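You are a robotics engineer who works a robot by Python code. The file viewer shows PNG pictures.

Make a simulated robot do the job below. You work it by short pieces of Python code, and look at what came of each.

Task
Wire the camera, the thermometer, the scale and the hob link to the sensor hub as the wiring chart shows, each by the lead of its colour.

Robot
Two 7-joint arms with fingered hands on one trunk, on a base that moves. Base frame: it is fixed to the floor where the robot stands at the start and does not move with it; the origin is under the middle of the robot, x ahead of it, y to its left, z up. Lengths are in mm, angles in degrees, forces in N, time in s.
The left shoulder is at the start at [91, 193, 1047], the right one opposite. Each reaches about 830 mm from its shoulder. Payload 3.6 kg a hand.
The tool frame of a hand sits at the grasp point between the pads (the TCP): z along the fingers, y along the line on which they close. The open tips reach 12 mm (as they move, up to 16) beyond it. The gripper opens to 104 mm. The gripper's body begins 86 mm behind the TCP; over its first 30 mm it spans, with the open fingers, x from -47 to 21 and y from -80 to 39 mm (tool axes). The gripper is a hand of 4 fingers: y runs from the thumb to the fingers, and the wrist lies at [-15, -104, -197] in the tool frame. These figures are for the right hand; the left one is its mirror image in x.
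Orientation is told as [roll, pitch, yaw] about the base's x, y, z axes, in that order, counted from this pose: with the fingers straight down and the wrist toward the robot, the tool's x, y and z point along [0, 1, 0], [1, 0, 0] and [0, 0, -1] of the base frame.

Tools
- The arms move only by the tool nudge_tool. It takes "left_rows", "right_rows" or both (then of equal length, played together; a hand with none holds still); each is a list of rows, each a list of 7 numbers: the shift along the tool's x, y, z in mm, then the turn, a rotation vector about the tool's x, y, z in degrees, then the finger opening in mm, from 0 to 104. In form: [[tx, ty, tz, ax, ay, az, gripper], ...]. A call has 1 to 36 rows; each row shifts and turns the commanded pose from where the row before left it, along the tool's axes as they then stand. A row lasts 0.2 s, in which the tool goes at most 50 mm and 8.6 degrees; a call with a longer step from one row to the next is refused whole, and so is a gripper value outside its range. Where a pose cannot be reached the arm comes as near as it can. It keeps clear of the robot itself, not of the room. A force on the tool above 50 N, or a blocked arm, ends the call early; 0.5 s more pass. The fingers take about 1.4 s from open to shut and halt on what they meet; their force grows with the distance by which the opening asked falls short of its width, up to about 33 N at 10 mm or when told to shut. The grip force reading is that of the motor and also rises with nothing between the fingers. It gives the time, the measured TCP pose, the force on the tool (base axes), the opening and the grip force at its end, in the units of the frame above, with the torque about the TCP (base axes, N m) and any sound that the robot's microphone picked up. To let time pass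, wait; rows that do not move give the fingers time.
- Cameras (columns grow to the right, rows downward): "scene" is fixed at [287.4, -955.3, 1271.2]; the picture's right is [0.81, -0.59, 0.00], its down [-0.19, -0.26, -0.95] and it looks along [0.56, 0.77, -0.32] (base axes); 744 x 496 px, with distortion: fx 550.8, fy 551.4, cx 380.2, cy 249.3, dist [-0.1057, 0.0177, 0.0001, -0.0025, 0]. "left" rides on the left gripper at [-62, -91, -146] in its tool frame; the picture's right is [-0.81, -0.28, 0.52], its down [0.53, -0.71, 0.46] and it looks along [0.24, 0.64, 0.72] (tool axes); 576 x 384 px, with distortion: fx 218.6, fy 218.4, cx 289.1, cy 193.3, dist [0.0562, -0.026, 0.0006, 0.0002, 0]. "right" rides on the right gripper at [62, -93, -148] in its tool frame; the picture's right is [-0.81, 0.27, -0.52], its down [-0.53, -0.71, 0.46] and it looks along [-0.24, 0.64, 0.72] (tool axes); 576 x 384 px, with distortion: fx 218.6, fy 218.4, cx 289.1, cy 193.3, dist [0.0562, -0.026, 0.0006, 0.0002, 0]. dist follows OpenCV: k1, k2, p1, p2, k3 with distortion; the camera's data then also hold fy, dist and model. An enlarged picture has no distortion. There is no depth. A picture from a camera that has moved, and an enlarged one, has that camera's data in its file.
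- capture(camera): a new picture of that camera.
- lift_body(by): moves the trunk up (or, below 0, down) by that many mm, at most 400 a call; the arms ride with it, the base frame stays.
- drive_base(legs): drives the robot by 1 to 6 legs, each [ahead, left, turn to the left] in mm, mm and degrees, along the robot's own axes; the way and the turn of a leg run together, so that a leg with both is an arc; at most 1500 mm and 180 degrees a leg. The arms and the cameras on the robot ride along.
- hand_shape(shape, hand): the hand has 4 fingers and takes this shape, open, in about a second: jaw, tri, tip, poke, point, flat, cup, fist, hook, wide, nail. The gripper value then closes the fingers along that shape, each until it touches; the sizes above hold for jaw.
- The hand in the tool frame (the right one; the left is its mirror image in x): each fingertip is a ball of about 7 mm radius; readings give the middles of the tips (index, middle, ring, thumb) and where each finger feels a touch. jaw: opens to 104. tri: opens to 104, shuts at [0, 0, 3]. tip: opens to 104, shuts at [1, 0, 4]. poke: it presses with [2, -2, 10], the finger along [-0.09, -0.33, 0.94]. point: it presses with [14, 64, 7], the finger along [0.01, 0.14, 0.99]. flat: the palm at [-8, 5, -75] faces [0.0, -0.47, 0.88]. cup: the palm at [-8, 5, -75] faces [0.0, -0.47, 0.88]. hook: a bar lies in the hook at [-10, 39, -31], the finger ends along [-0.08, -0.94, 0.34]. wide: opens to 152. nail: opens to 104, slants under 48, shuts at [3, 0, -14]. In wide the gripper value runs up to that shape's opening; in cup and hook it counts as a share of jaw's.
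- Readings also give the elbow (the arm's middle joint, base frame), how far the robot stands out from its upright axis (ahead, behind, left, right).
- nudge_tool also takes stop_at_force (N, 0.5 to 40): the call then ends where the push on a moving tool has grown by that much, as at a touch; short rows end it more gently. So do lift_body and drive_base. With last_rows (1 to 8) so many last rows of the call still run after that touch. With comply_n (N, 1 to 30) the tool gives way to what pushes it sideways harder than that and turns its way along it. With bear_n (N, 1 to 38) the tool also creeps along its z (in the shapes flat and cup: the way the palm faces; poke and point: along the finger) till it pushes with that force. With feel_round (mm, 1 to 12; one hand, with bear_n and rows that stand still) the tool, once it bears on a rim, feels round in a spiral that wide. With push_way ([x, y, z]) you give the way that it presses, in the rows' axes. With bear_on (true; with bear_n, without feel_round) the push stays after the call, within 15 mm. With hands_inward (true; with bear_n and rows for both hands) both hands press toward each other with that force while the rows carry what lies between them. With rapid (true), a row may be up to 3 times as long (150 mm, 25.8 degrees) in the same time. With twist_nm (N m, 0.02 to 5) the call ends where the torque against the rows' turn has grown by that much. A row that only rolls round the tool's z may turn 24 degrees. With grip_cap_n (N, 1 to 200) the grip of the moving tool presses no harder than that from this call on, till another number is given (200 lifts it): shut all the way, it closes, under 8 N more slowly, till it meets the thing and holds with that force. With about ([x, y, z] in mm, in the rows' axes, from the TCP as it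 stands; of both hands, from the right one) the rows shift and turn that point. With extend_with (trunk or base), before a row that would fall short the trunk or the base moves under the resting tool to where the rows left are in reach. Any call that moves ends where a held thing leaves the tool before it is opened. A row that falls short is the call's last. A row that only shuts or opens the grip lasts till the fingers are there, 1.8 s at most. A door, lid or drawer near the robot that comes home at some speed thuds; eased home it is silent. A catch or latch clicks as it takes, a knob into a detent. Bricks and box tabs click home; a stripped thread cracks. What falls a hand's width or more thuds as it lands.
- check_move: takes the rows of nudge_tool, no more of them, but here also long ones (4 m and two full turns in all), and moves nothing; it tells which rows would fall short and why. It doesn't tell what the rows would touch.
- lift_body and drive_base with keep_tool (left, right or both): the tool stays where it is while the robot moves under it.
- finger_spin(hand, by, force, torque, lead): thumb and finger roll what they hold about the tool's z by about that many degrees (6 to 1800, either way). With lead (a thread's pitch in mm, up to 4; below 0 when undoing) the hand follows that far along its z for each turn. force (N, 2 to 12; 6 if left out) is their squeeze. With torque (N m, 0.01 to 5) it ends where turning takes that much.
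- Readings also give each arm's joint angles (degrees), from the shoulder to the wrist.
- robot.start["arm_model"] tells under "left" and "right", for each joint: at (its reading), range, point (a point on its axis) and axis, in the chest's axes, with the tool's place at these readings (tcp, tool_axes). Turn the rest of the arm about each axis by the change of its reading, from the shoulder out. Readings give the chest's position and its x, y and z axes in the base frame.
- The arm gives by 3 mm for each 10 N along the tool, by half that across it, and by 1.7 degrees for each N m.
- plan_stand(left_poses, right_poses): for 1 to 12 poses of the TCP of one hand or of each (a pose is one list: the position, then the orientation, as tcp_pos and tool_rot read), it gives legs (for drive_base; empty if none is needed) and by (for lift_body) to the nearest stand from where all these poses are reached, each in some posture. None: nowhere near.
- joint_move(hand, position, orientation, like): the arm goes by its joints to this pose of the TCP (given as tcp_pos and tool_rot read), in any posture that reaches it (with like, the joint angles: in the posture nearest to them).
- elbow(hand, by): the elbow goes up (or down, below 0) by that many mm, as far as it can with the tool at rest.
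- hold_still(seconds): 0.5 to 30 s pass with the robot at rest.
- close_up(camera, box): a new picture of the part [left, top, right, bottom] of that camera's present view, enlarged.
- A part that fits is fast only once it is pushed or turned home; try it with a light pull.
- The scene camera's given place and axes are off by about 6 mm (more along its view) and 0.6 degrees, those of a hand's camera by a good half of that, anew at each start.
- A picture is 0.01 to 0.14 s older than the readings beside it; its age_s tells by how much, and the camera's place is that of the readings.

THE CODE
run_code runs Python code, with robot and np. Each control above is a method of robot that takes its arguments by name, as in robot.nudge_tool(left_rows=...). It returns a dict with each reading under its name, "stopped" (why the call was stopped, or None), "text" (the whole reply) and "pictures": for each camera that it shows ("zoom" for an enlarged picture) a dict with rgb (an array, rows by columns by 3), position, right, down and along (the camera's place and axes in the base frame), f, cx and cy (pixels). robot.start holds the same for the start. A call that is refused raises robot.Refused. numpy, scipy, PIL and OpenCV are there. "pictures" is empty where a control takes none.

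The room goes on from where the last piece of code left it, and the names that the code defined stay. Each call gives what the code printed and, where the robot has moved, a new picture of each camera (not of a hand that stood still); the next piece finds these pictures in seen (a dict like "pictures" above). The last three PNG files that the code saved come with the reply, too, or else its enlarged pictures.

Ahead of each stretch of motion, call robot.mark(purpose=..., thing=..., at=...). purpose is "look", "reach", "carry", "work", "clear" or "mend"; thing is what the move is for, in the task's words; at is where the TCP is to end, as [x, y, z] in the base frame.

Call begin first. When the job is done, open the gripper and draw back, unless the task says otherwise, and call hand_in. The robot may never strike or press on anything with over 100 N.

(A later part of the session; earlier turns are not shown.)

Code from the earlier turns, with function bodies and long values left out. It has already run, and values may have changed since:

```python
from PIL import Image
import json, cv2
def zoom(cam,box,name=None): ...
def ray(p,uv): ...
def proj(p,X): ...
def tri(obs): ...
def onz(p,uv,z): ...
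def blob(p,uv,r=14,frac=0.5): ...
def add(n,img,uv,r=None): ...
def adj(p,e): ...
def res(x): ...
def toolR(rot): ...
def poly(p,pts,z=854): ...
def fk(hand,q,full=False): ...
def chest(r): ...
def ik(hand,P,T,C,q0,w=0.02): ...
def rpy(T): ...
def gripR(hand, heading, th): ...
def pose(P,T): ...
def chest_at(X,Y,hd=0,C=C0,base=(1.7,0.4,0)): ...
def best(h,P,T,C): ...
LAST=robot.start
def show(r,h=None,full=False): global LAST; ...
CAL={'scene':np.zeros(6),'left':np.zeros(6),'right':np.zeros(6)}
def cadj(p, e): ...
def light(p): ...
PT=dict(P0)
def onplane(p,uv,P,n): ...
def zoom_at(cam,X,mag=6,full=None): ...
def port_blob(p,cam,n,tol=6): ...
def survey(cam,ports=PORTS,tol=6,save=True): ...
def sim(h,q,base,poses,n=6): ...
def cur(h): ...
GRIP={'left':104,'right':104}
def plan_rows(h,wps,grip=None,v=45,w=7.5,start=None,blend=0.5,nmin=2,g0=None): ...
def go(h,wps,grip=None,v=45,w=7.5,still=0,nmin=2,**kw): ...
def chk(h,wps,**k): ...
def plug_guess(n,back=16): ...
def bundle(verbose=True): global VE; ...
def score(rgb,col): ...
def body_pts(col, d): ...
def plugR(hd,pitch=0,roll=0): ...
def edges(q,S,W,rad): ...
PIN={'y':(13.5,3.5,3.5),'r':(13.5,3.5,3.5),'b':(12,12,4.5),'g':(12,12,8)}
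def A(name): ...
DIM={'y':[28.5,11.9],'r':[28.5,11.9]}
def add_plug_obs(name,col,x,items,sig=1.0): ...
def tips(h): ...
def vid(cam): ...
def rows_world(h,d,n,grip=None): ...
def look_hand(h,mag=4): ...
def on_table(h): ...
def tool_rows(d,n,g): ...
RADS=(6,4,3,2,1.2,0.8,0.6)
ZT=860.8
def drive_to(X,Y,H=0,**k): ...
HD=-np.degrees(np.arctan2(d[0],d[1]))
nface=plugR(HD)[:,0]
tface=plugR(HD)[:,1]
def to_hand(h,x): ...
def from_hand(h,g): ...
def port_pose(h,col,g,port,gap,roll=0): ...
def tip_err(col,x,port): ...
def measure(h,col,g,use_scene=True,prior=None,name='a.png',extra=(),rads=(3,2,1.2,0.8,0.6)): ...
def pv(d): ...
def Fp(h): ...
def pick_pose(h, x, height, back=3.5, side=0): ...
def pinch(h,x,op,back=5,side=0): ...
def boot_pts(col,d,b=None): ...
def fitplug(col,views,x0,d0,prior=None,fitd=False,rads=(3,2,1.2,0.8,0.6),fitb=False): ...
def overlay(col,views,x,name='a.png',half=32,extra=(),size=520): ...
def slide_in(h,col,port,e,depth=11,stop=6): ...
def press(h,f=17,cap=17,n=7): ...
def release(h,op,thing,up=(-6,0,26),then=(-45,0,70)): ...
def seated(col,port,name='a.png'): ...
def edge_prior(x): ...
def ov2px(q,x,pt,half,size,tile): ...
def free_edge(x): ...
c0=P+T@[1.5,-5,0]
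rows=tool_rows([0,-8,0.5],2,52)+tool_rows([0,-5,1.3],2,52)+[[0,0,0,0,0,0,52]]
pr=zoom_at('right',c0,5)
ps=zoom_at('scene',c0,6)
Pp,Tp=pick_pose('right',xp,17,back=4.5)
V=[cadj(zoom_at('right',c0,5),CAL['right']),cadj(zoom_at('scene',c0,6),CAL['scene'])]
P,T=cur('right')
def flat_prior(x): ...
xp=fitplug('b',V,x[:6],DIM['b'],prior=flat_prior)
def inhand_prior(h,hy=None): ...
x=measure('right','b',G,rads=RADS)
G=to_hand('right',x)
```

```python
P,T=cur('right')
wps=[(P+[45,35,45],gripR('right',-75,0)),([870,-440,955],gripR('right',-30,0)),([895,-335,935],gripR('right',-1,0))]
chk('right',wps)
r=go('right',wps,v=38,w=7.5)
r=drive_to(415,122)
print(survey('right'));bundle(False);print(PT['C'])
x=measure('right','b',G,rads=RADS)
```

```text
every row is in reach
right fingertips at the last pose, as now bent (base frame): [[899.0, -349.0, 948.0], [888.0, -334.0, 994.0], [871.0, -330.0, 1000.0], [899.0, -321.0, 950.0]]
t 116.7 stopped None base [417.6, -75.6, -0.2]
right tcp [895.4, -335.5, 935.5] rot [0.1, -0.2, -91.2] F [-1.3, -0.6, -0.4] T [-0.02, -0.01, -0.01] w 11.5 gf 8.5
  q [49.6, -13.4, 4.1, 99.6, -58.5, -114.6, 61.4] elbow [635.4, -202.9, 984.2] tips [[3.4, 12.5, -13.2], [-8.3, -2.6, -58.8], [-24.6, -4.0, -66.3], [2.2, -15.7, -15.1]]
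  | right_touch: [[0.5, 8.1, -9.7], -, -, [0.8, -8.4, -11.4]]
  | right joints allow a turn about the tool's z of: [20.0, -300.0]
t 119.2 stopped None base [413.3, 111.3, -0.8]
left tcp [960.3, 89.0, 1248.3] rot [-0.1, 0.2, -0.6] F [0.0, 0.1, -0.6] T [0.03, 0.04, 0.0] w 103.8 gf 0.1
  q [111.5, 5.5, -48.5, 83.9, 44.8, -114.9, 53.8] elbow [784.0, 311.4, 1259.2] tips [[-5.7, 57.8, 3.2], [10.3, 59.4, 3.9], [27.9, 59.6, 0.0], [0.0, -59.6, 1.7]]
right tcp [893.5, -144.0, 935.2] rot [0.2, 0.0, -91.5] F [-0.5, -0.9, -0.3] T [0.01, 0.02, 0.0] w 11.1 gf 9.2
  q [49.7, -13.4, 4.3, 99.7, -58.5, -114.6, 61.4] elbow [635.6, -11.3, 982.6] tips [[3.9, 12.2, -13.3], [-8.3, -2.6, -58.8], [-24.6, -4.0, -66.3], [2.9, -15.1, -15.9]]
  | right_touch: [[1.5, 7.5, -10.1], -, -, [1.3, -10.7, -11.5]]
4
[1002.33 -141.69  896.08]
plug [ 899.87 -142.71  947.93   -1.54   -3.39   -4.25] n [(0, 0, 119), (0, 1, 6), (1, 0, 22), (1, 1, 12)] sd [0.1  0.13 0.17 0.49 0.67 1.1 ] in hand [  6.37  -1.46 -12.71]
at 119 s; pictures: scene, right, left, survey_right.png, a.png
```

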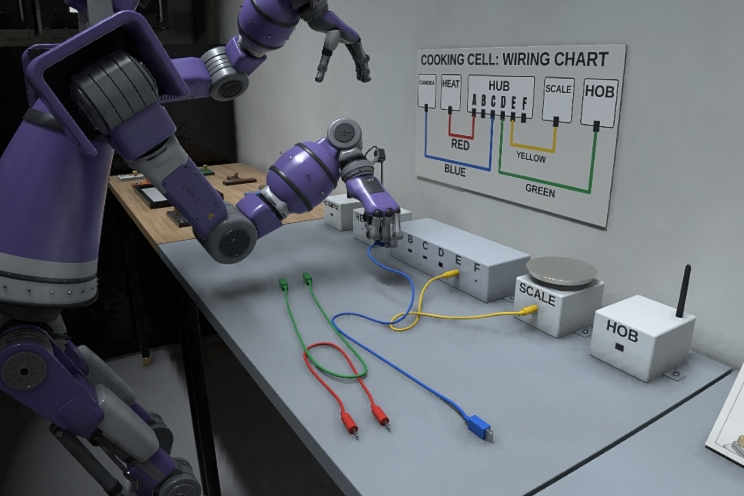

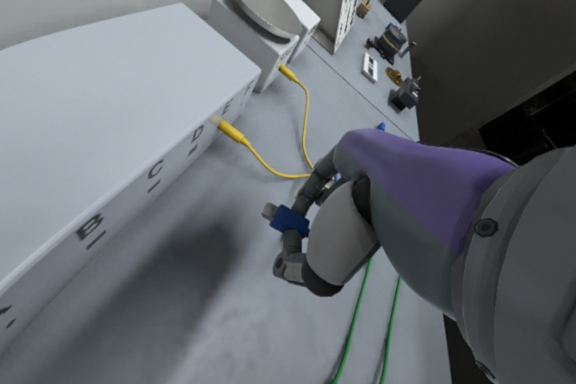

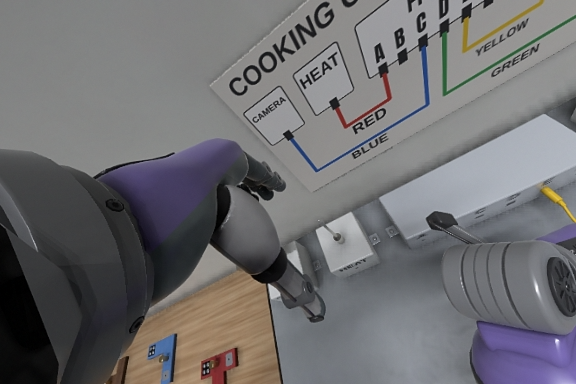

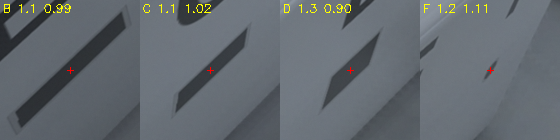

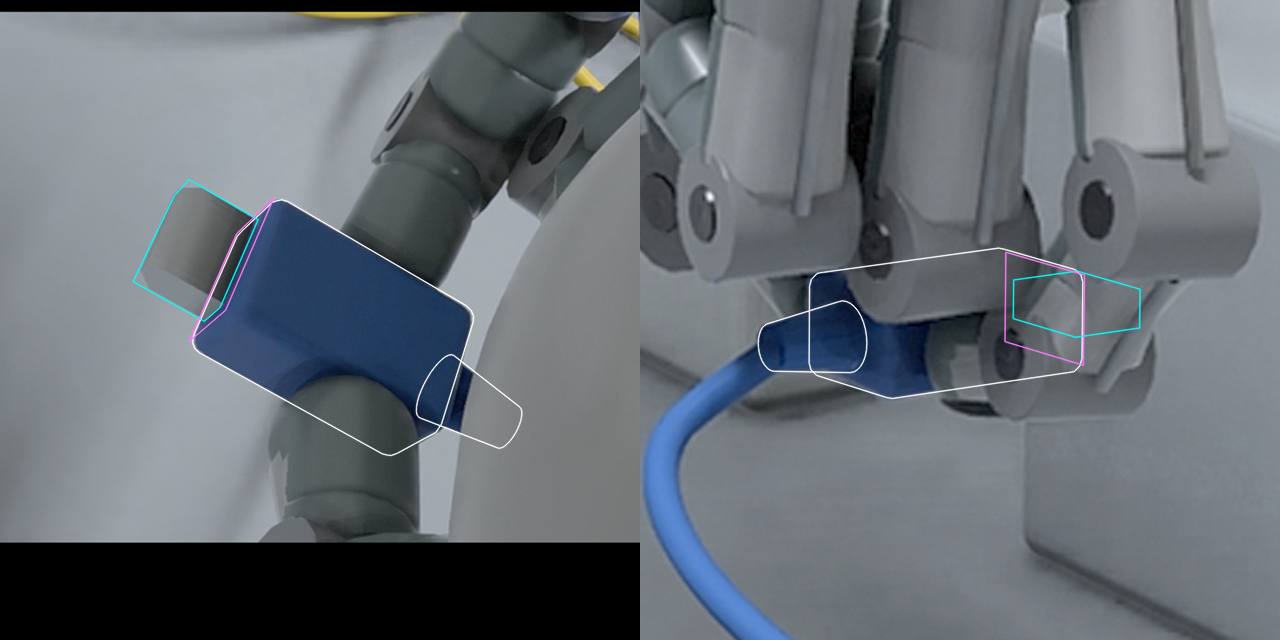

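```python
G=to_hand('right',x)
Pd,Td=port_pose('right','b',G,'C',3.5);print(Pd,rpy(Td))
wps=[(Pd-nface*22+[0,0,3],Td),(Pd-nface*10,Td),(Pd,Td)]
chk('right',wps+[(Pd+nface*14,Td)])
r=go('right',wps,v=16,still=2)
x=measure('right','b',G,extra=[PT['C']]);e=tip_err('b',x,'C');print('tip err',e,tip_err('b',from_hand('right',G),'C'))
```

```text
[ 970.61 -140.    882.93] [  3.6    4.25 -93.89]
every row is in reach
right fingertips at the last pose, as now bent (base frame): [[986.0, -153.0, 895.0], [972.0, -142.0, 942.0], [955.0, -139.0, 948.0], [987.0, -126.0, 899.0]]
t 121.2 stopped None base [413.3, 111.7, -0.7]
right tcp [969.3, -139.8, 883.6] rot [3.3, 4.3, -93.7] F [0.2, -0.7, -0.7] T [-0.01, -0.01, 0.0] w 11.1 gf 8.8
  q [57.9, -1.6, -4.4, 76.1, -33.9, -110.7, 86.1] elbow [674.1, -70.5, 1000.7] tips [[3.9, 12.2, -13.3], [-8.3, -2.6, -58.8], [-24.6, -4.0, -66.3], [2.9, -15.1, -15.9]]
  | left_mean force: [0.0, -0.18, -0.35]
  | right_mean force: [0.33, -0.19, -0.6]
  | right_touch: [[0.3, 6.8, -10.2], -, -, [1.4, -10.0, -11.7]]
  | right joints allow a turn about the tool's z of: [60.0, -210.0]
plug [ 976.25 -138.2   897.21   -2.71    2.18   12.76] n [(0, 0, 116), (0, 1, 5), (1, 0, 18), (1, 1, 14)] sd [0.08 0.09 0.16 0.42 0.49 1.71] in hand [  7.6   -3.06 -13.  ]
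tip err [-3.58  2.18  1.99  1.22  2.18 12.76] [-4.76  0.21  0.53  0.21 -0.29  0.05]
at 121 s; pictures: scene, right, a.png
```

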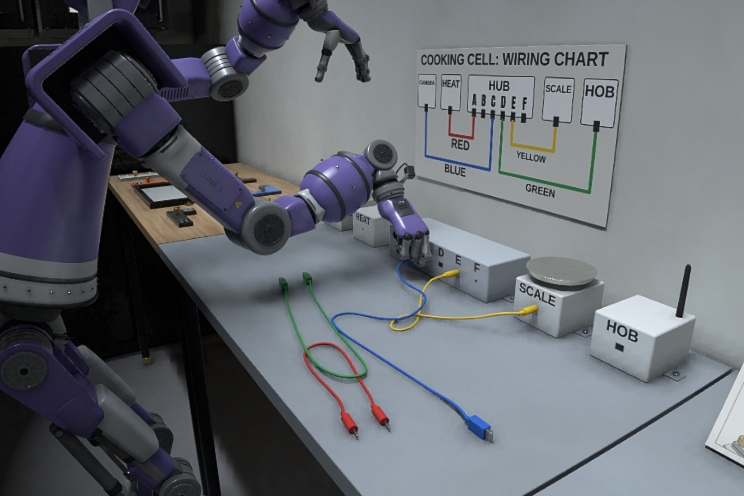

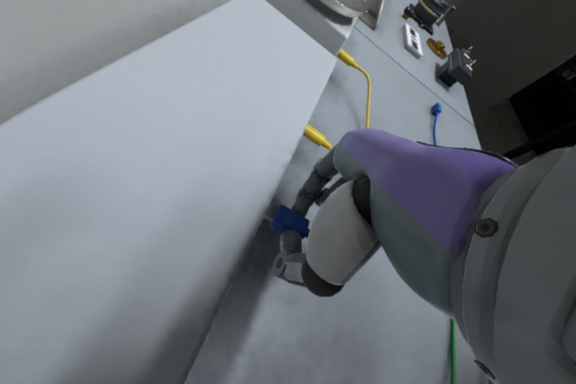

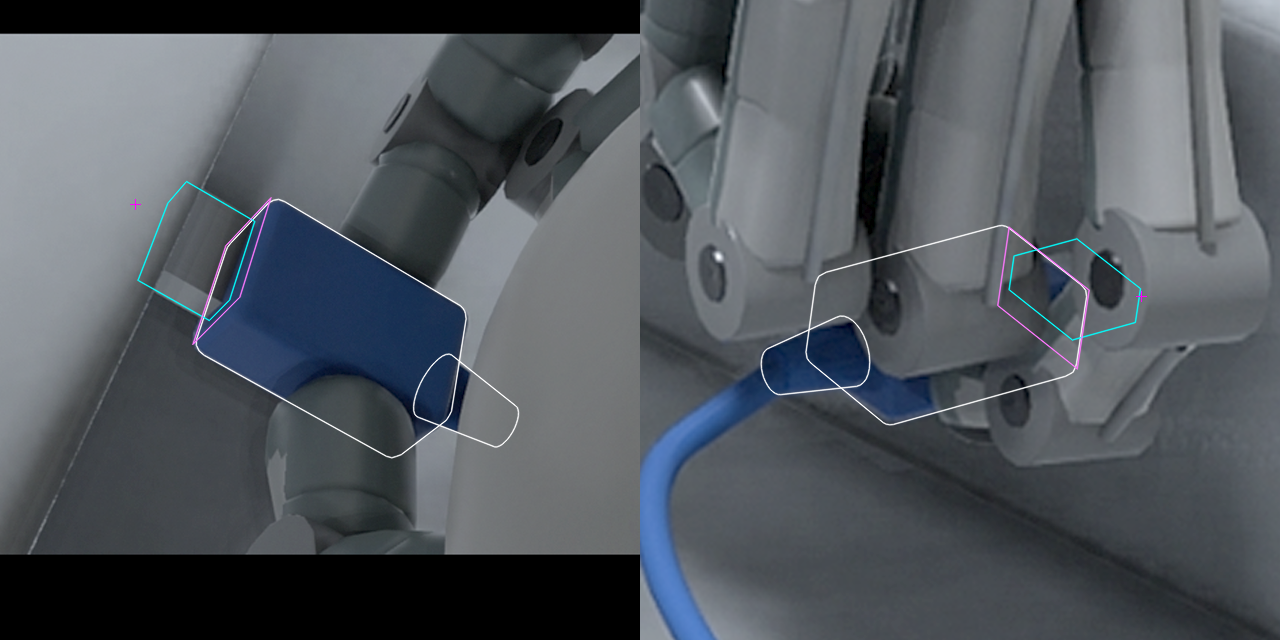

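```python
V=measure.V;P,T=cur('right')
def crop(q,X,half,size=760,gam=0.55):
    sc=q['f']/((X-q['position'])@q['along']);c=proj(q,X);k=size/(2*half*sc)
    M=np.array([[k,0,size/2-k*c[0]],[0,k,size/2-k*c[1]]]);im=cv2.warpAffine(q['rgb'],M,(size,size),flags=cv2.INTER_CUBIC)
    im=(255*np.clip(im/np.percentile(im,99),0,1)**gam).astype(np.uint8)
    return im,(lambda W:np.atleast_2d(proj(q,W))*k+M[:,2])
def wire(im,tf,col,x,c=(255,255,0)):
    R=plugR(*x[3:6]);L,W,H=x[6:9];f=0.47;pl,pw,ph=PIN[col]
    def box(x0,x1,w,h):
        p=np.array([[a,b*w/2,cc*h/2] for a in(x0,x1) for b,cc in((1,1),(1,-1),(-1,-1),(-1,1))]);u=np.round(tf(x[:3]+p@R.T)*8).astype(int)
        for i,j in[(0,1),(1,2),(2,3),(3,0),(4,5),(5,6),(6,7),(7,4),(0,4),(1,5),(2,6),(3,7)]: cv2.line(im,tuple(u[i]),tuple(u[j]),c,1,cv2.LINE_AA,3)
    box(-L/2+f,L/2-f,W-2*f,H-2*f);box(L/2,L/2+pl,pw,ph)
a,_=crop(V[0],x[:3]+nface*3,24);b,_=crop(V[1],x[:3]-nface*10,20)
Image.fromarray(np.concatenate([a,b],1)).save('a.png')
tiles=[]
for roll in(0,5,10):
    xx=fitplug('b',V,x[:6],DIM['b'],prior=lambda y:[(y[5]-roll)/0.05]);print(roll,tip_err('b',xx,'C'))
    a,tf=crop(V[0],x[:3]+nface*3,24,520);wire(a,tf,'b',xx);b,tf=crop(V[1],x[:3]-nface*10,20,520);wire(b,tf,'b',xx);tiles.append(np.concatenate([a,b],0))
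Image.fromarray(np.concatenate(tiles,1)).save('b.png')
```

```text
0 [-3.52  1.3   0.11 -0.01 -0.23 -0.  ]
5 [-3.41  1.63  1.29  0.14  1.45  5.  ]
10 [-3.45  1.92  1.79  0.63  1.98 10.  ]
at 121 s; pictures: a.png, b.png
```

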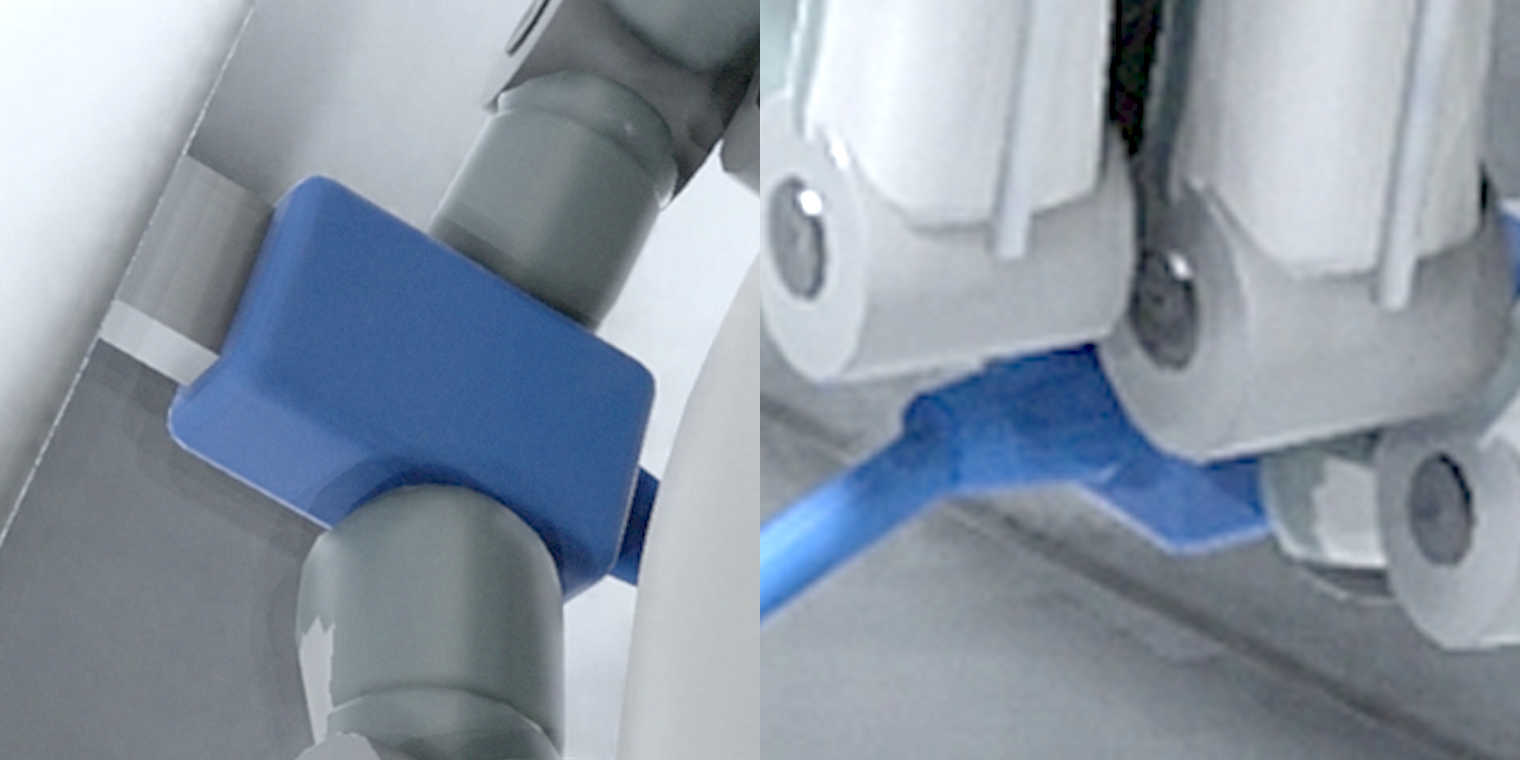

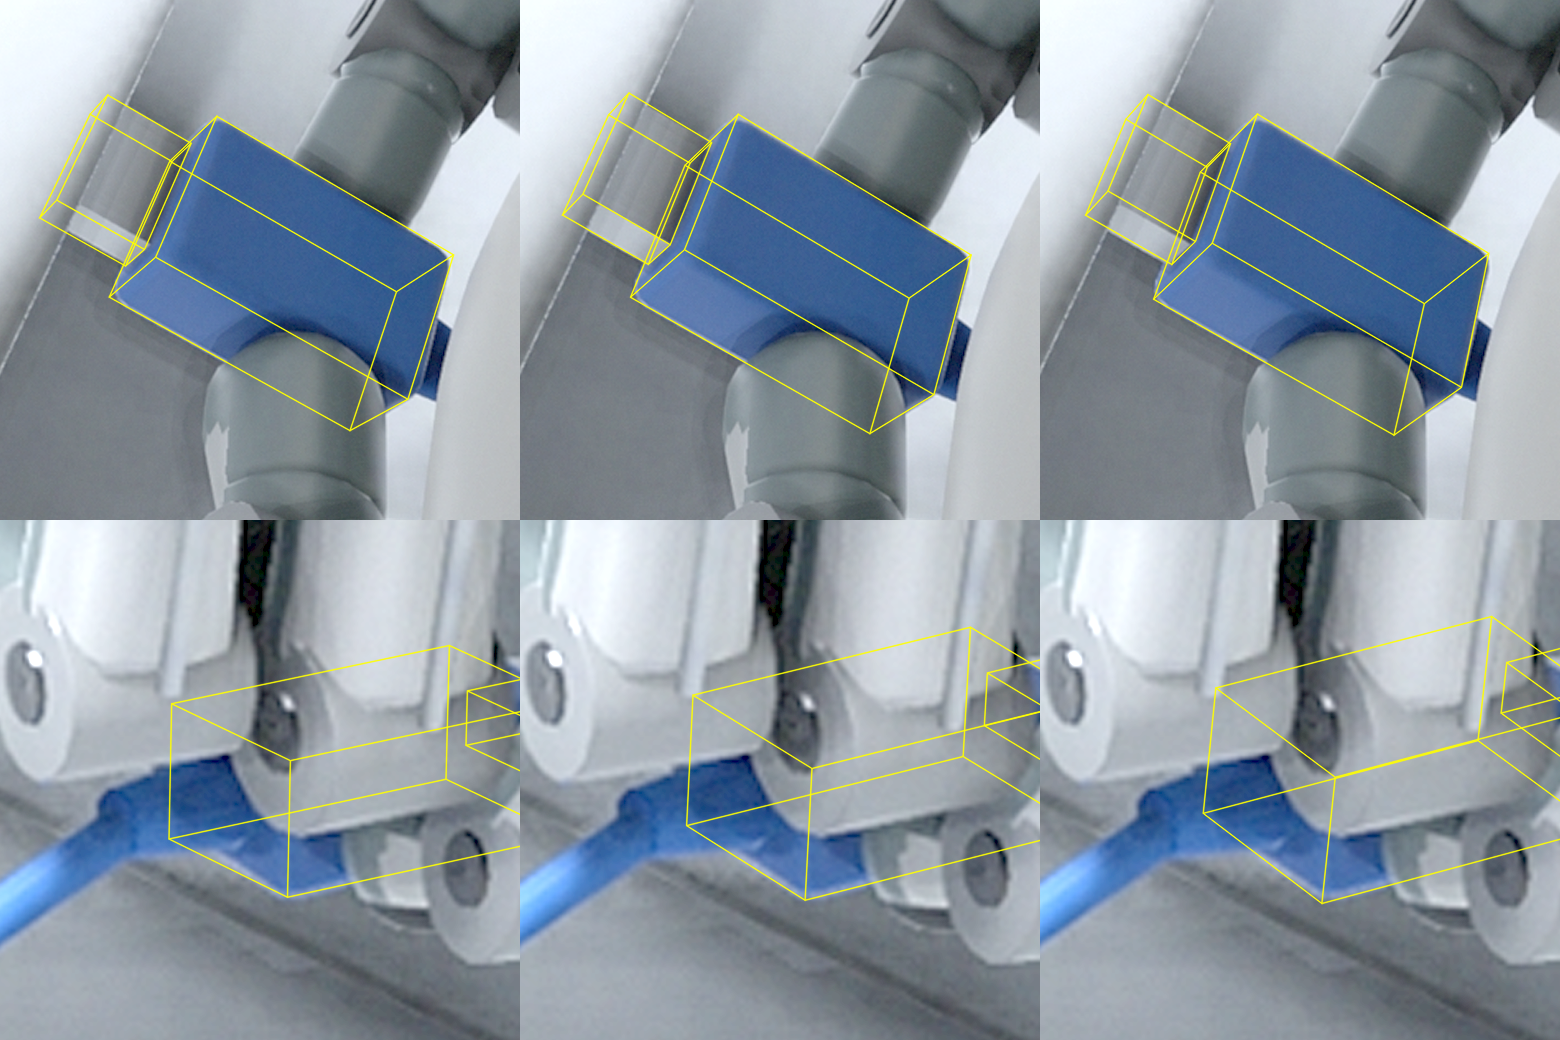

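```python
def landmark_shift(h,col,port):
    d=DIM[col];c=PT[port]-nface*(d[0]/2-0.2);q=cadj(zoom_at(h,c-nface*8,5),CAL[h]);los=c-q['position'];los/=np.linalg.norm(los)
    y=fitplug(col,[q],np.r_[c,HD,0,0],d,prior=lambda y:[(y[:3]-c)@los/0.02,(y[3]-HD)/0.3,y[4]/0.3,y[5]/0.3],rads=(3,2,1.2,0.8,0.6));overlay(col,[q],y,'c.png')
    s=c-y[:3];print('camera shift',s@nface,s@tface,s[2],fitplug.n);return s
def shifted(q,s): q=dict(q);q['position']=q['position']+s;return q
s=landmark_shift('right','y','E')
V2=[shifted(V[0],s),V[1]]
xx=fitplug('b',V2,x[:6],DIM['b'],prior=lambda y:[(y[5]-5)/0.05]);print(tip_err('b',xx,'C'),to_hand('right',xx)['c'])
```

```text
camera shift -0.26628801516158424 -0.31682827335018793 0.47636067588621245 [(0, 0, 78), (0, 1, 31)]
[-3.77  1.21  1.54  0.25  1.48  5.  ] [  7.38  -2.46 -12.88]
at 121 s; pictures: c.png
```

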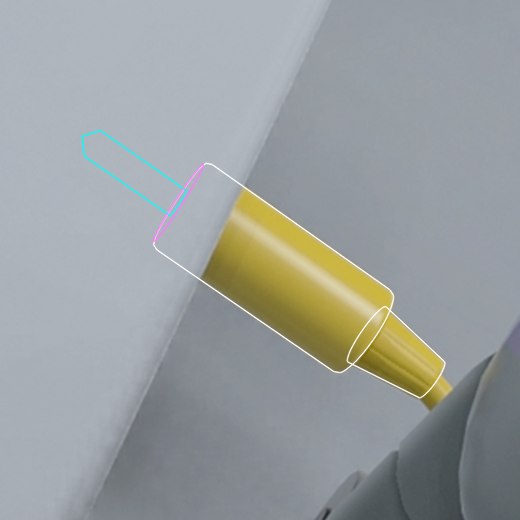

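```python
xx[5]=4.5;xx[4]=1.2
G=to_hand('right',xx)
Pd,Td=port_pose('right','b',G,'C',1.2)
robot.mark(purpose='work',thing='blue lead',at=[float(v) for v in Pd+nface*10])
r=go('right',[(Pd,Td)],v=2,w=2.5,still=2)
def remeasure(h,col,port,G,lm=None,name='b.png'):
    x0=from_hand(h,G);a=plugR(*x0[3:6])[:,0]
    V=[cadj(zoom_at(h,x0[:3]+a*6,5),CAL[h]),cadj(zoom_at('scene',x0[:3],6),CAL['scene'])]
    if lm: V[0]=shifted(V[0],landmark_shift(h,*lm))
    ih=inhand_prior(h)
    x=fitplug(col,V,x0[:6],x0[6:],prior=lambda y:ih(y)+[(y[5]-x0[5])/0.1])
    e=tip_err(col,x,port);print('tip err',e,'by TCP',tip_err(col,x0,port),fitplug.n,'in hand',to_hand(h,x)['c'])
    if col in'yr': overlay(col,V,x,name,size=640,extra=[PT[port]])
    else:
        a,tf=crop(V[0],x[:3]+nface*3,24,640);wire(a,tf,col,x);b,tf=crop(V[1],x[:3]-nface*5,24,640);wire(b,tf,col,x);Image.fromarray(np.concatenate([a,b],1)).save(name)
    remeasure.V=V
    return x,e
x,e=remeasure('right','b','C',G,('y','E'))
```

```text
t 122.3 stopped None base [413.3, 111.7, -0.7]
right tcp [971.6, -141.8, 881.6] rot [2.2, -0.2, -94.2] F [-1.0, -0.9, -0.5] T [-0.01, 0.02, -0.02] w 11.0 gf 8.6
  q [59.3, -1.9, -6.9, 72.0, -36.9, -110.6, 87.6] elbow [678.8, -67.9, 1010.5] tips [[3.9, 12.2, -13.3], [-8.3, -2.6, -58.8], [-24.6, -4.0, -66.3], [2.9, -15.1, -15.9]]
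  | left_mean force: [-0.23, 0.05, -0.03]
  | right_mean force: [0.31, -0.06, -0.2]
  | right_touch: [[2.8, 6.7, -10.9], -, -, [3.0, -10.1, -14.5]]
  | right joints allow a turn about the tool's z of: [50.0, -210.0]
camera shift -0.942983248881569 0.19524597420417503 -0.011529012351275014 [(0, 0, 67), (0, 1, 35)]
tip err [-1.41  0.69 -1.03 -0.46 -0.51  0.  ] by TCP [-1.06  0.2  -1.3  -0.16  0.09  0.  ] [(0, 0, 121), (0, 1, 7), (1, 0, 17), (1, 1, 11)] in hand [  7.05  -3.06 -13.4 ]
at 122 s; pictures: scene, right, c.png, b.png
```

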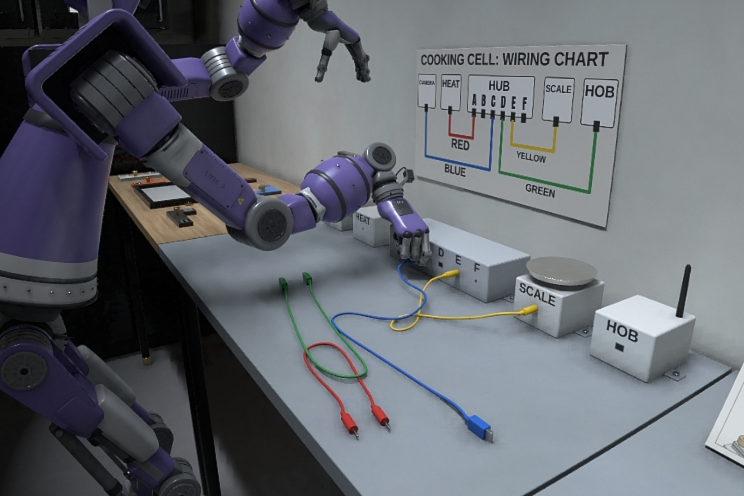

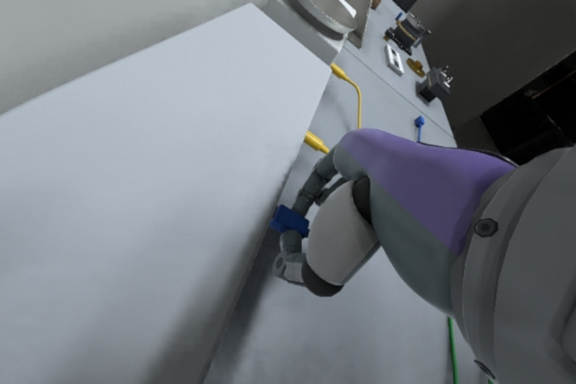

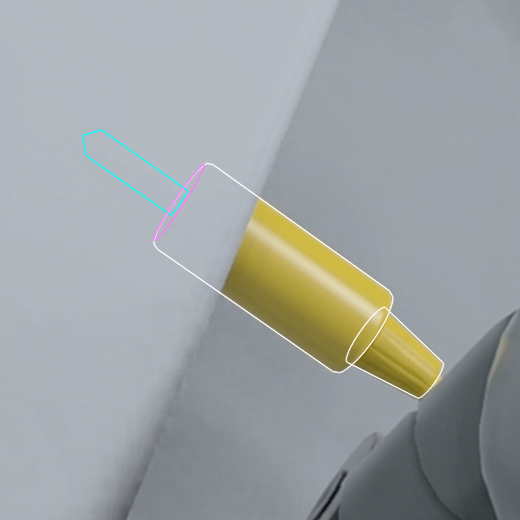

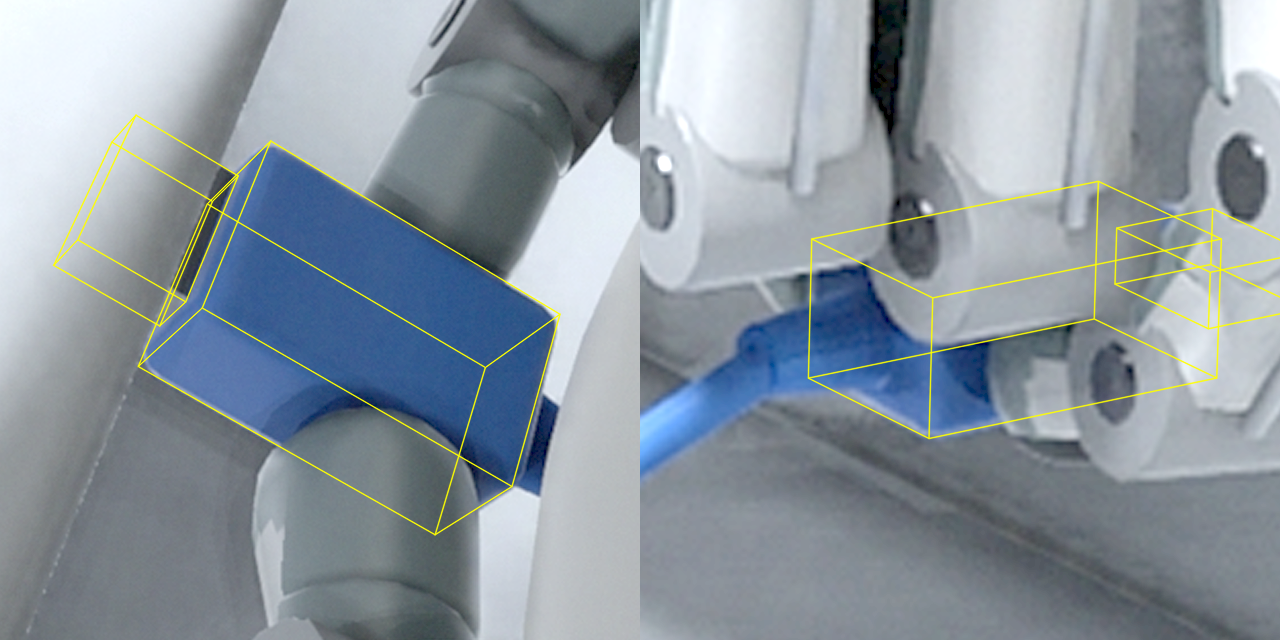

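```python
G=to_hand('right',x)
def slide_in(h,col,port,e,depth=11,stop=6):
    robot.mark(purpose='work',thing={'y':'yellow','r':'red','g':'green','b':'blue'}[col]+' lead',at=[float(v) for v in cur(h)[0]+nface*(PIN[col][0]-e[0])])
    first=max(min(-e[0]-1.2,1.5),0);tot=depth-e[0]+2-first;n=int(np.ceil(tot/1.8))
    rows=rows_world(h,pv([first,-e[1],-e[2]]),1)+rows_world(h,pv([tot,0,0]),n)
    P0=cur(h)[0];r=show(robot.nudge_tool(**{h+'_rows':rows},stop_at_force=stop),h)
    d=(cur(h)[0]-P0)@nface+e[0];print('depth by travel',d,'F',Fp(h));return d
d=slide_in('right','b','C',[e[0],0.5,-0.8],depth=7,stop=5)
x,e=remeasure('right','b','C',G,('y','E'))
```

```text
t 124.1 stopped stopped in row 6 (right hand): the force on the tool changed by as much as was asked; the commanded pose now lies on the row's line, as far along as the tool got base [413.4, 111.7, -0.7]
right tcp [976.0, -142.1, 883.7] rot [2.2, -0.2, -94.2] F [-0.5, 0.4, 0.3] T [0.0, -0.01, 0.02] w 11.0 gf 8.8
  q [60.1, -1.9, -6.6, 70.6, -36.8, -110.0, 87.8] elbow [683.7, -66.8, 1011.7] tips [[3.9, 12.2, -13.3], [-8.3, -2.6, -58.8], [-24.6, -4.0, -66.3], [2.0, -15.1, -14.7]]
  | right_touch: [[2.2, 7.3, -10.8], -, -, [1.6, -9.9, -14.3]]
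  | right joints allow a turn about the tool's z of: [50.0, -210.0]
  | stopped in row 6 (right hand): the force on the tool changed by as much as was asked; the commanded pose now lies on the row's line, as far along as the tool got
depth by travel 3.002414817088466 F [-0.53  0.36  0.3 ]
camera shift -2.066349625552813 0.2196258472869278 0.3690922517893114 [(0, 0, 61), (0, 1, 17)]
tip err [ 2.17 -0.35 -0.05 -1.09 -0.48  0.01] by TCP [ 3.    0.69  1.07 -0.46 -0.51  0.  ] [(0, 0, 89), (0, 1, 5), (1, 0, 16), (1, 1, 12)] in hand [  6.19  -2.27 -12.3 ]
at 124 s; pictures: scene, right, c.png, b.png
```

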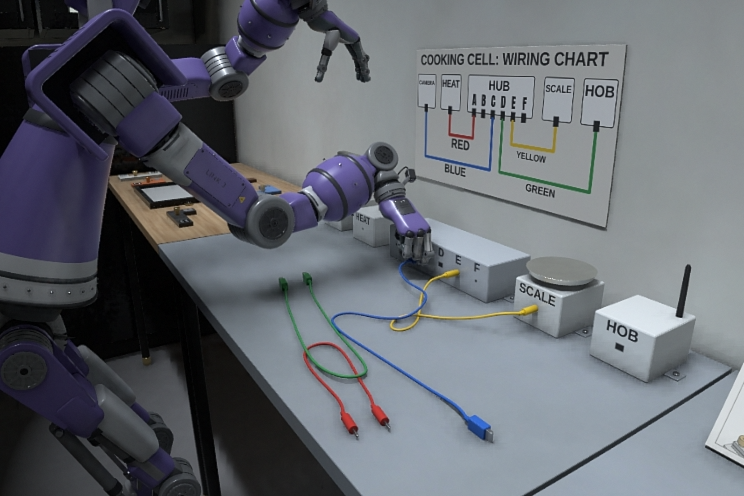

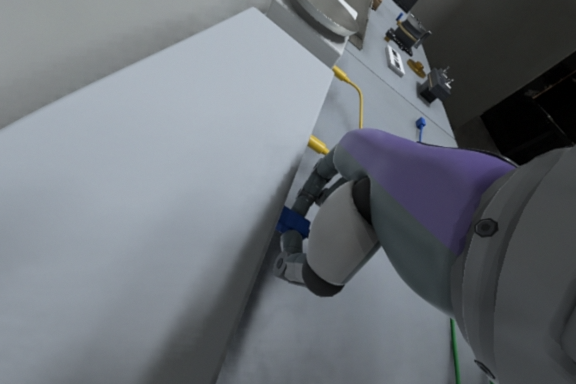

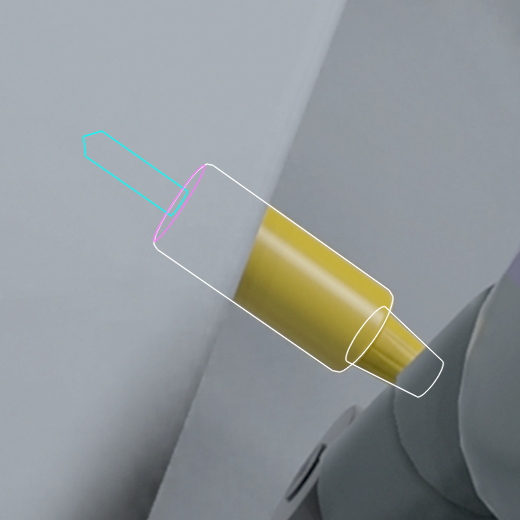

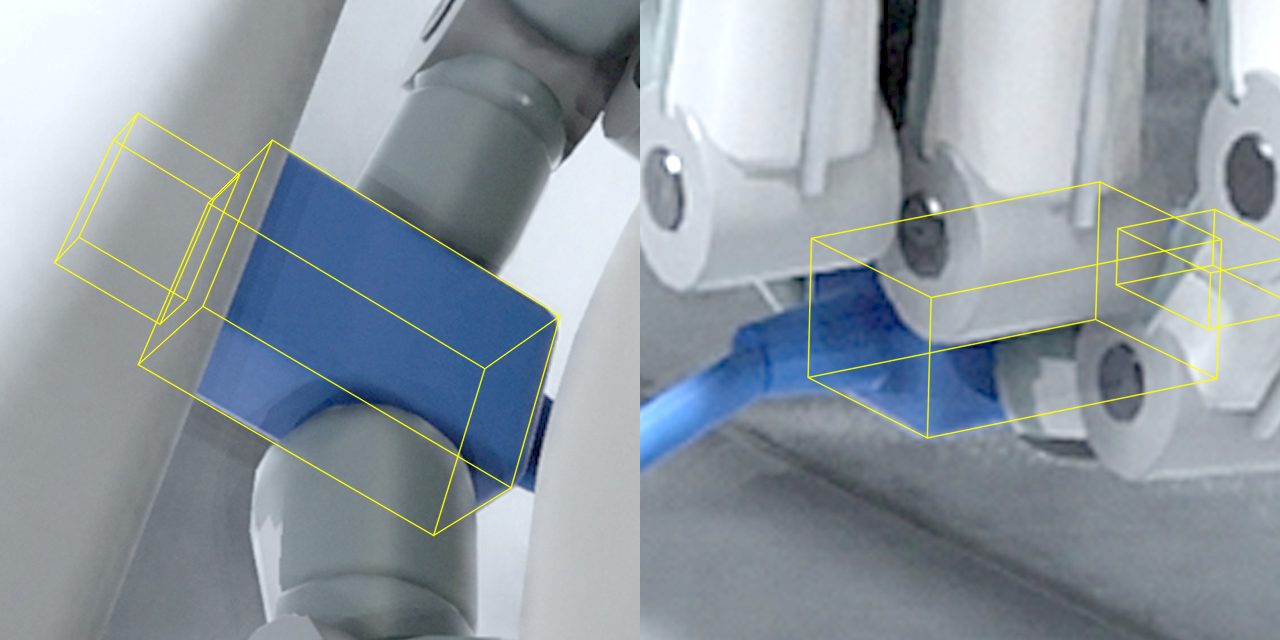

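```python
ok=press('right',f=18,cap=18,n=10)
x,e=remeasure('right','b','C',G)
```

```text
t 126.4 stopped None base [413.3, 111.7, -0.7]
right tcp [981.5, -142.5, 882.5] rot [2.0, -0.2, -94.5] F [-14.2, 0.8, -0.5] T [-0.12, -0.18, 0.05] w 10.3 gf 17.6
  q [61.8, -2.1, -6.3, 67.4, -36.8, -108.9, 88.6] elbow [689.8, -64.2, 1019.3] tips [[3.9, 12.2, -13.3], [-8.3, -2.6, -58.8], [-25.2, -3.5, -64.4], [0.5, -15.4, -14.5]]
  | left_mean force: [-0.1, 0.14, -0.07]
  | right_mean force: [-11.96, -0.44, -0.28]
  | right_touch: [[2.0, 6.8, -9.5], -, -, [-0.5, -10.1, -13.7]]
  | right joints allow a turn about the tool's z of: [40.0, -200.0]
went 5.514480199975924 F [-11.9   -1.26  -0.28]
tip err [ 7.43  0.05  0.8  -0.08  1.95  0.  ] by TCP [ 8.58  0.51 -0.24 -0.76 -0.71  0.  ] [(0, 0, 66), (1, 0, 8), (1, 1, 6)] in hand [  5.92  -2.32 -13.42]
at 126 s; pictures: scene, right, b.png
```

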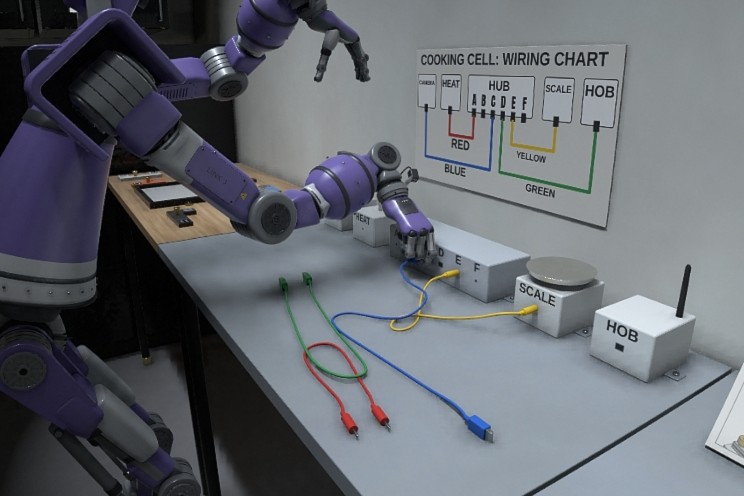

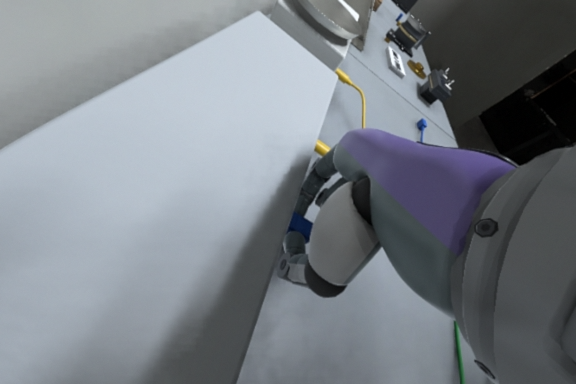

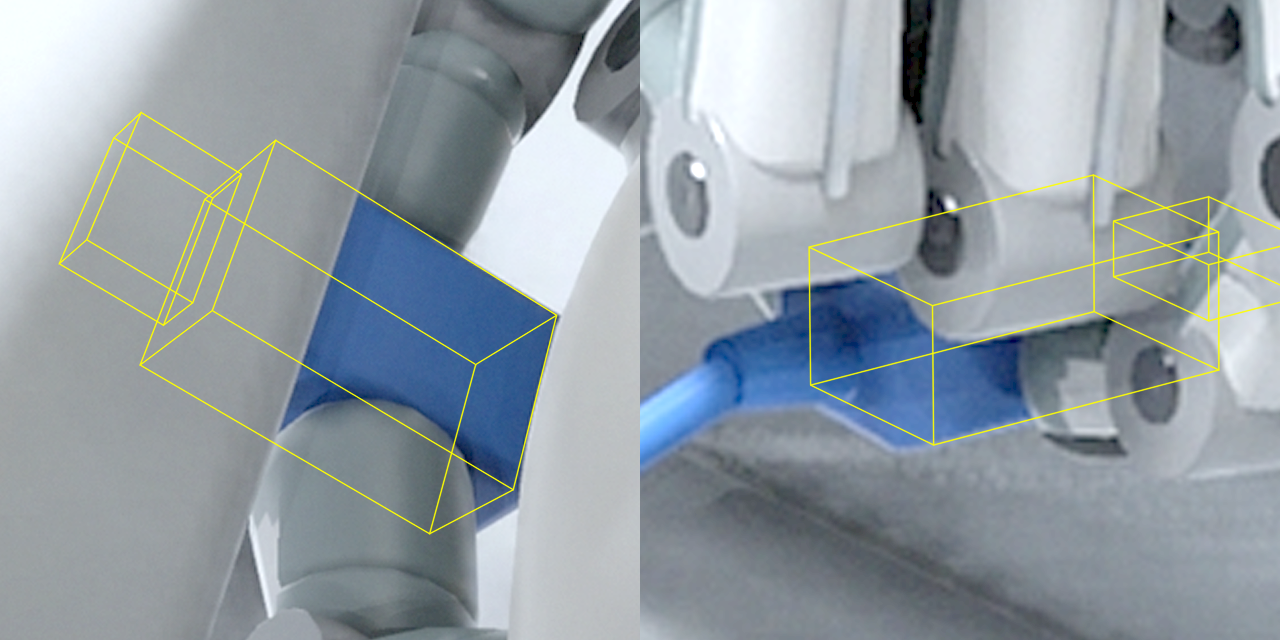

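```python
r=robot.nudge_tool(right_rows=[[0]*7]*2,grip_cap_n=28);show(r,'right')
ok=press('right',f=23,cap=28,n=6)
def rear(col,port,back=0,name='b.png'):
    d=DIM[col];c=PT[port]-nface*(d[0]/2+back);x=np.r_[c,HD,0,0,d]
    V=[cadj(zoom_at('right',c,5),CAL['right']),cadj(zoom_at('scene',c,6),CAL['scene'])]
    overlay(col,V,x,name,size=640,half=28)
rear('b','C')
```

```text
t 126.9 stopped None base [413.3, 111.7, -0.7]
right tcp [983.3, -142.9, 882.7] rot [2.2, -0.4, -94.1] F [-12.9, 0.3, -0.5] T [-0.11, -0.19, 0.09] w 10.3 gf 27.8
  q [61.9, -2.1, -6.4, 67.3, -36.8, -108.8, 88.6] elbow [689.8, -64.2, 1019.3] tips [[2.7, 12.8, -13.1], [-8.3, -2.6, -58.8], [-25.2, -3.5, -64.4], [0.8, -14.8, -15.2]]
  | left_mean force: [-0.05, 0.08, 0.15]
  | right_mean force: [-13.98, 0.81, -0.11]
  | right_touch: [[-0.3, 7.0, -10.5], -, -, [1.2, -10.0, -14.5]]
  | right joints allow a turn about the tool's z of: [40.0, -200.0]
t 128.4 stopped None base [413.2, 111.7, -0.8]
right tcp [987.0, -143.3, 884.1] rot [2.0, -0.6, -94.5] F [-19.0, 1.3, 1.4] T [-0.14, -0.26, -0.03] w 9.0 gf 28.0
  q [63.0, -2.2, -6.2, 65.1, -36.8, -108.2, 89.1] elbow [692.1, -68.3, 1024.4] tips [[3.2, 11.5, -12.7], [-8.3, -2.6, -58.8], [-25.2, -3.5, -64.4], [-1.4, -14.3, -14.9]]
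  | left_mean force: [0.11, 0.06, -0.21]
  | right_mean force: [-17.08, 0.99, 0.28]
  | right_touch: [[-0.6, 7.1, -7.7], -, -, [-2.4, -10.1, -14.0]]
  | right joints allow a turn about the tool's z of: [30.0, -190.0]
went 3.7187030234801197 F [-17.11  -0.18   0.28]
at 128 s; pictures: scene, right, b.png
```

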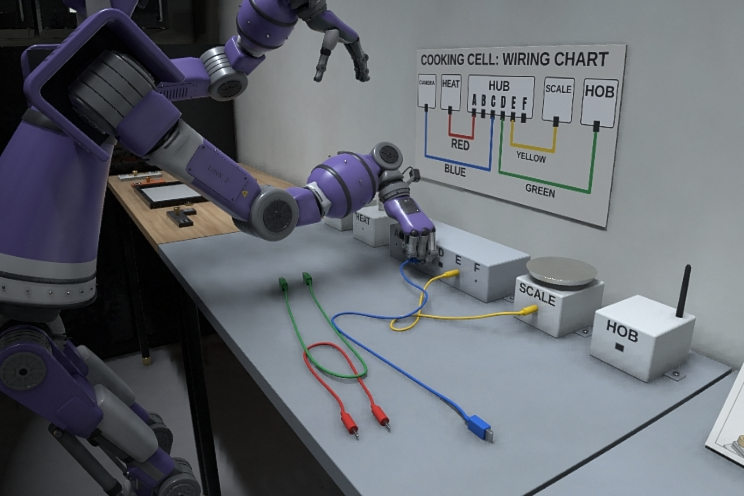

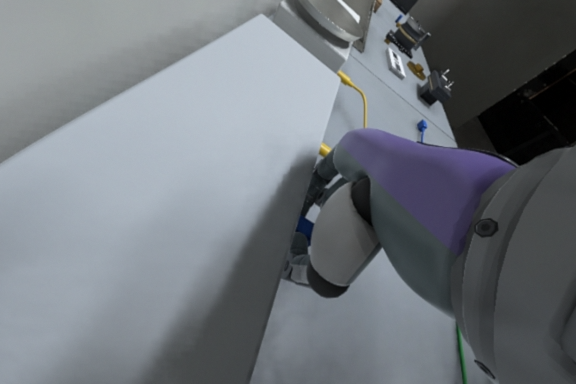

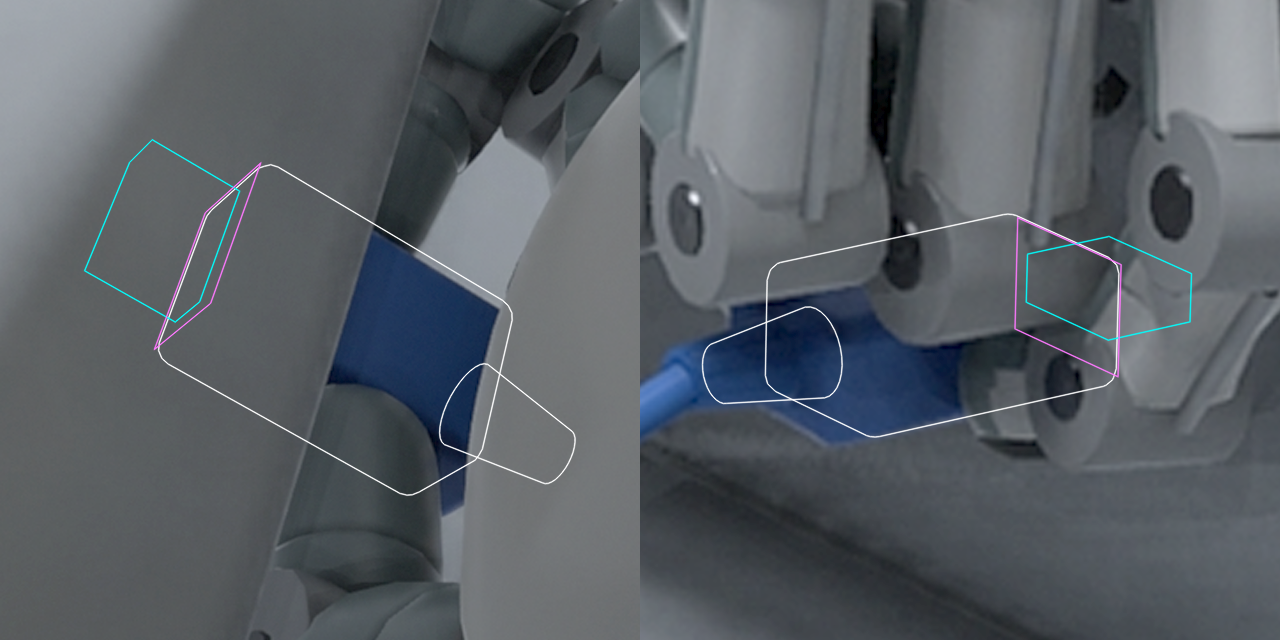

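```python
robot.mark(purpose='mend',thing='blue lead',at=[float(v) for v in PT['C']-nface*44.5-[0,0,13]])
r=show(robot.nudge_tool(right_rows=rows_world('right',pv([-2.5,0,0]),1)+[[0]*7]*2,grip_cap_n=10),'right')
r=show(robot.nudge_tool(right_rows=[[0,0,0,0,0,0,23]]),'right');GRIP['right']=23
c=PT['C']-nface*(13.7+5)
V=[cadj(zoom_at('right',c,5),CAL['right']),cadj(zoom_at('scene',c,6),CAL['scene'])]
overlay('b',V,np.r_[c,HD,0,0,DIM['b']],size=640,half=30)
```

```text
t 129.5 stopped None base [413.3, 111.7, -0.7]
right tcp [987.7, -142.7, 884.0] rot [2.2, -0.3, -94.2] F [-11.9, 2.1, 0.0] T [-0.11, -0.15, 0.02] w 9.3 gf 10.7
  q [62.9, -1.2, -7.8, 65.8, -34.8, -108.8, 89.8] elbow [690.8, -69.6, 1023.5] tips [[2.6, 11.8, -11.8], [-8.3, -2.6, -58.8], [-24.9, -4.1, -66.1], [-1.7, -15.2, -14.4]]
  | left_mean force: [0.42, -0.19, 0.12]
  | right_mean force: [-11.81, 1.51, -0.43]
  | right_touch: [[0.1, 7.1, -8.5], -, -, [-0.6, -9.8, -14.0]]
  | right joints allow a turn about the tool's z of: [40.0, -190.0]
t 132.2 stopped None base [413.3, 111.7, -0.7]
right tcp [987.6, -142.9, 883.5] rot [2.2, -0.2, -94.2] F [0.1, -0.4, 0.6] T [-0.03, 0.0, 0.01] w 24.0 gf 0.0
  q [62.4, -1.2, -7.8, 66.8, -34.9, -109.2, 89.5] elbow [691.0, -69.8, 1018.7] tips [[2.2, 19.2, -13.4], [-8.5, -4.3, -47.3], [-24.6, -7.4, -56.2], [1.5, -20.6, -15.4]]
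  | left_mean force: [0.03, 0.09, 0.05]
  | right_mean force: [-0.34, 0.29, 0.23]
  | right joints allow a turn about the tool's z of: [40.0, -200.0]
at 132 s; pictures: scene, right, a.png
```

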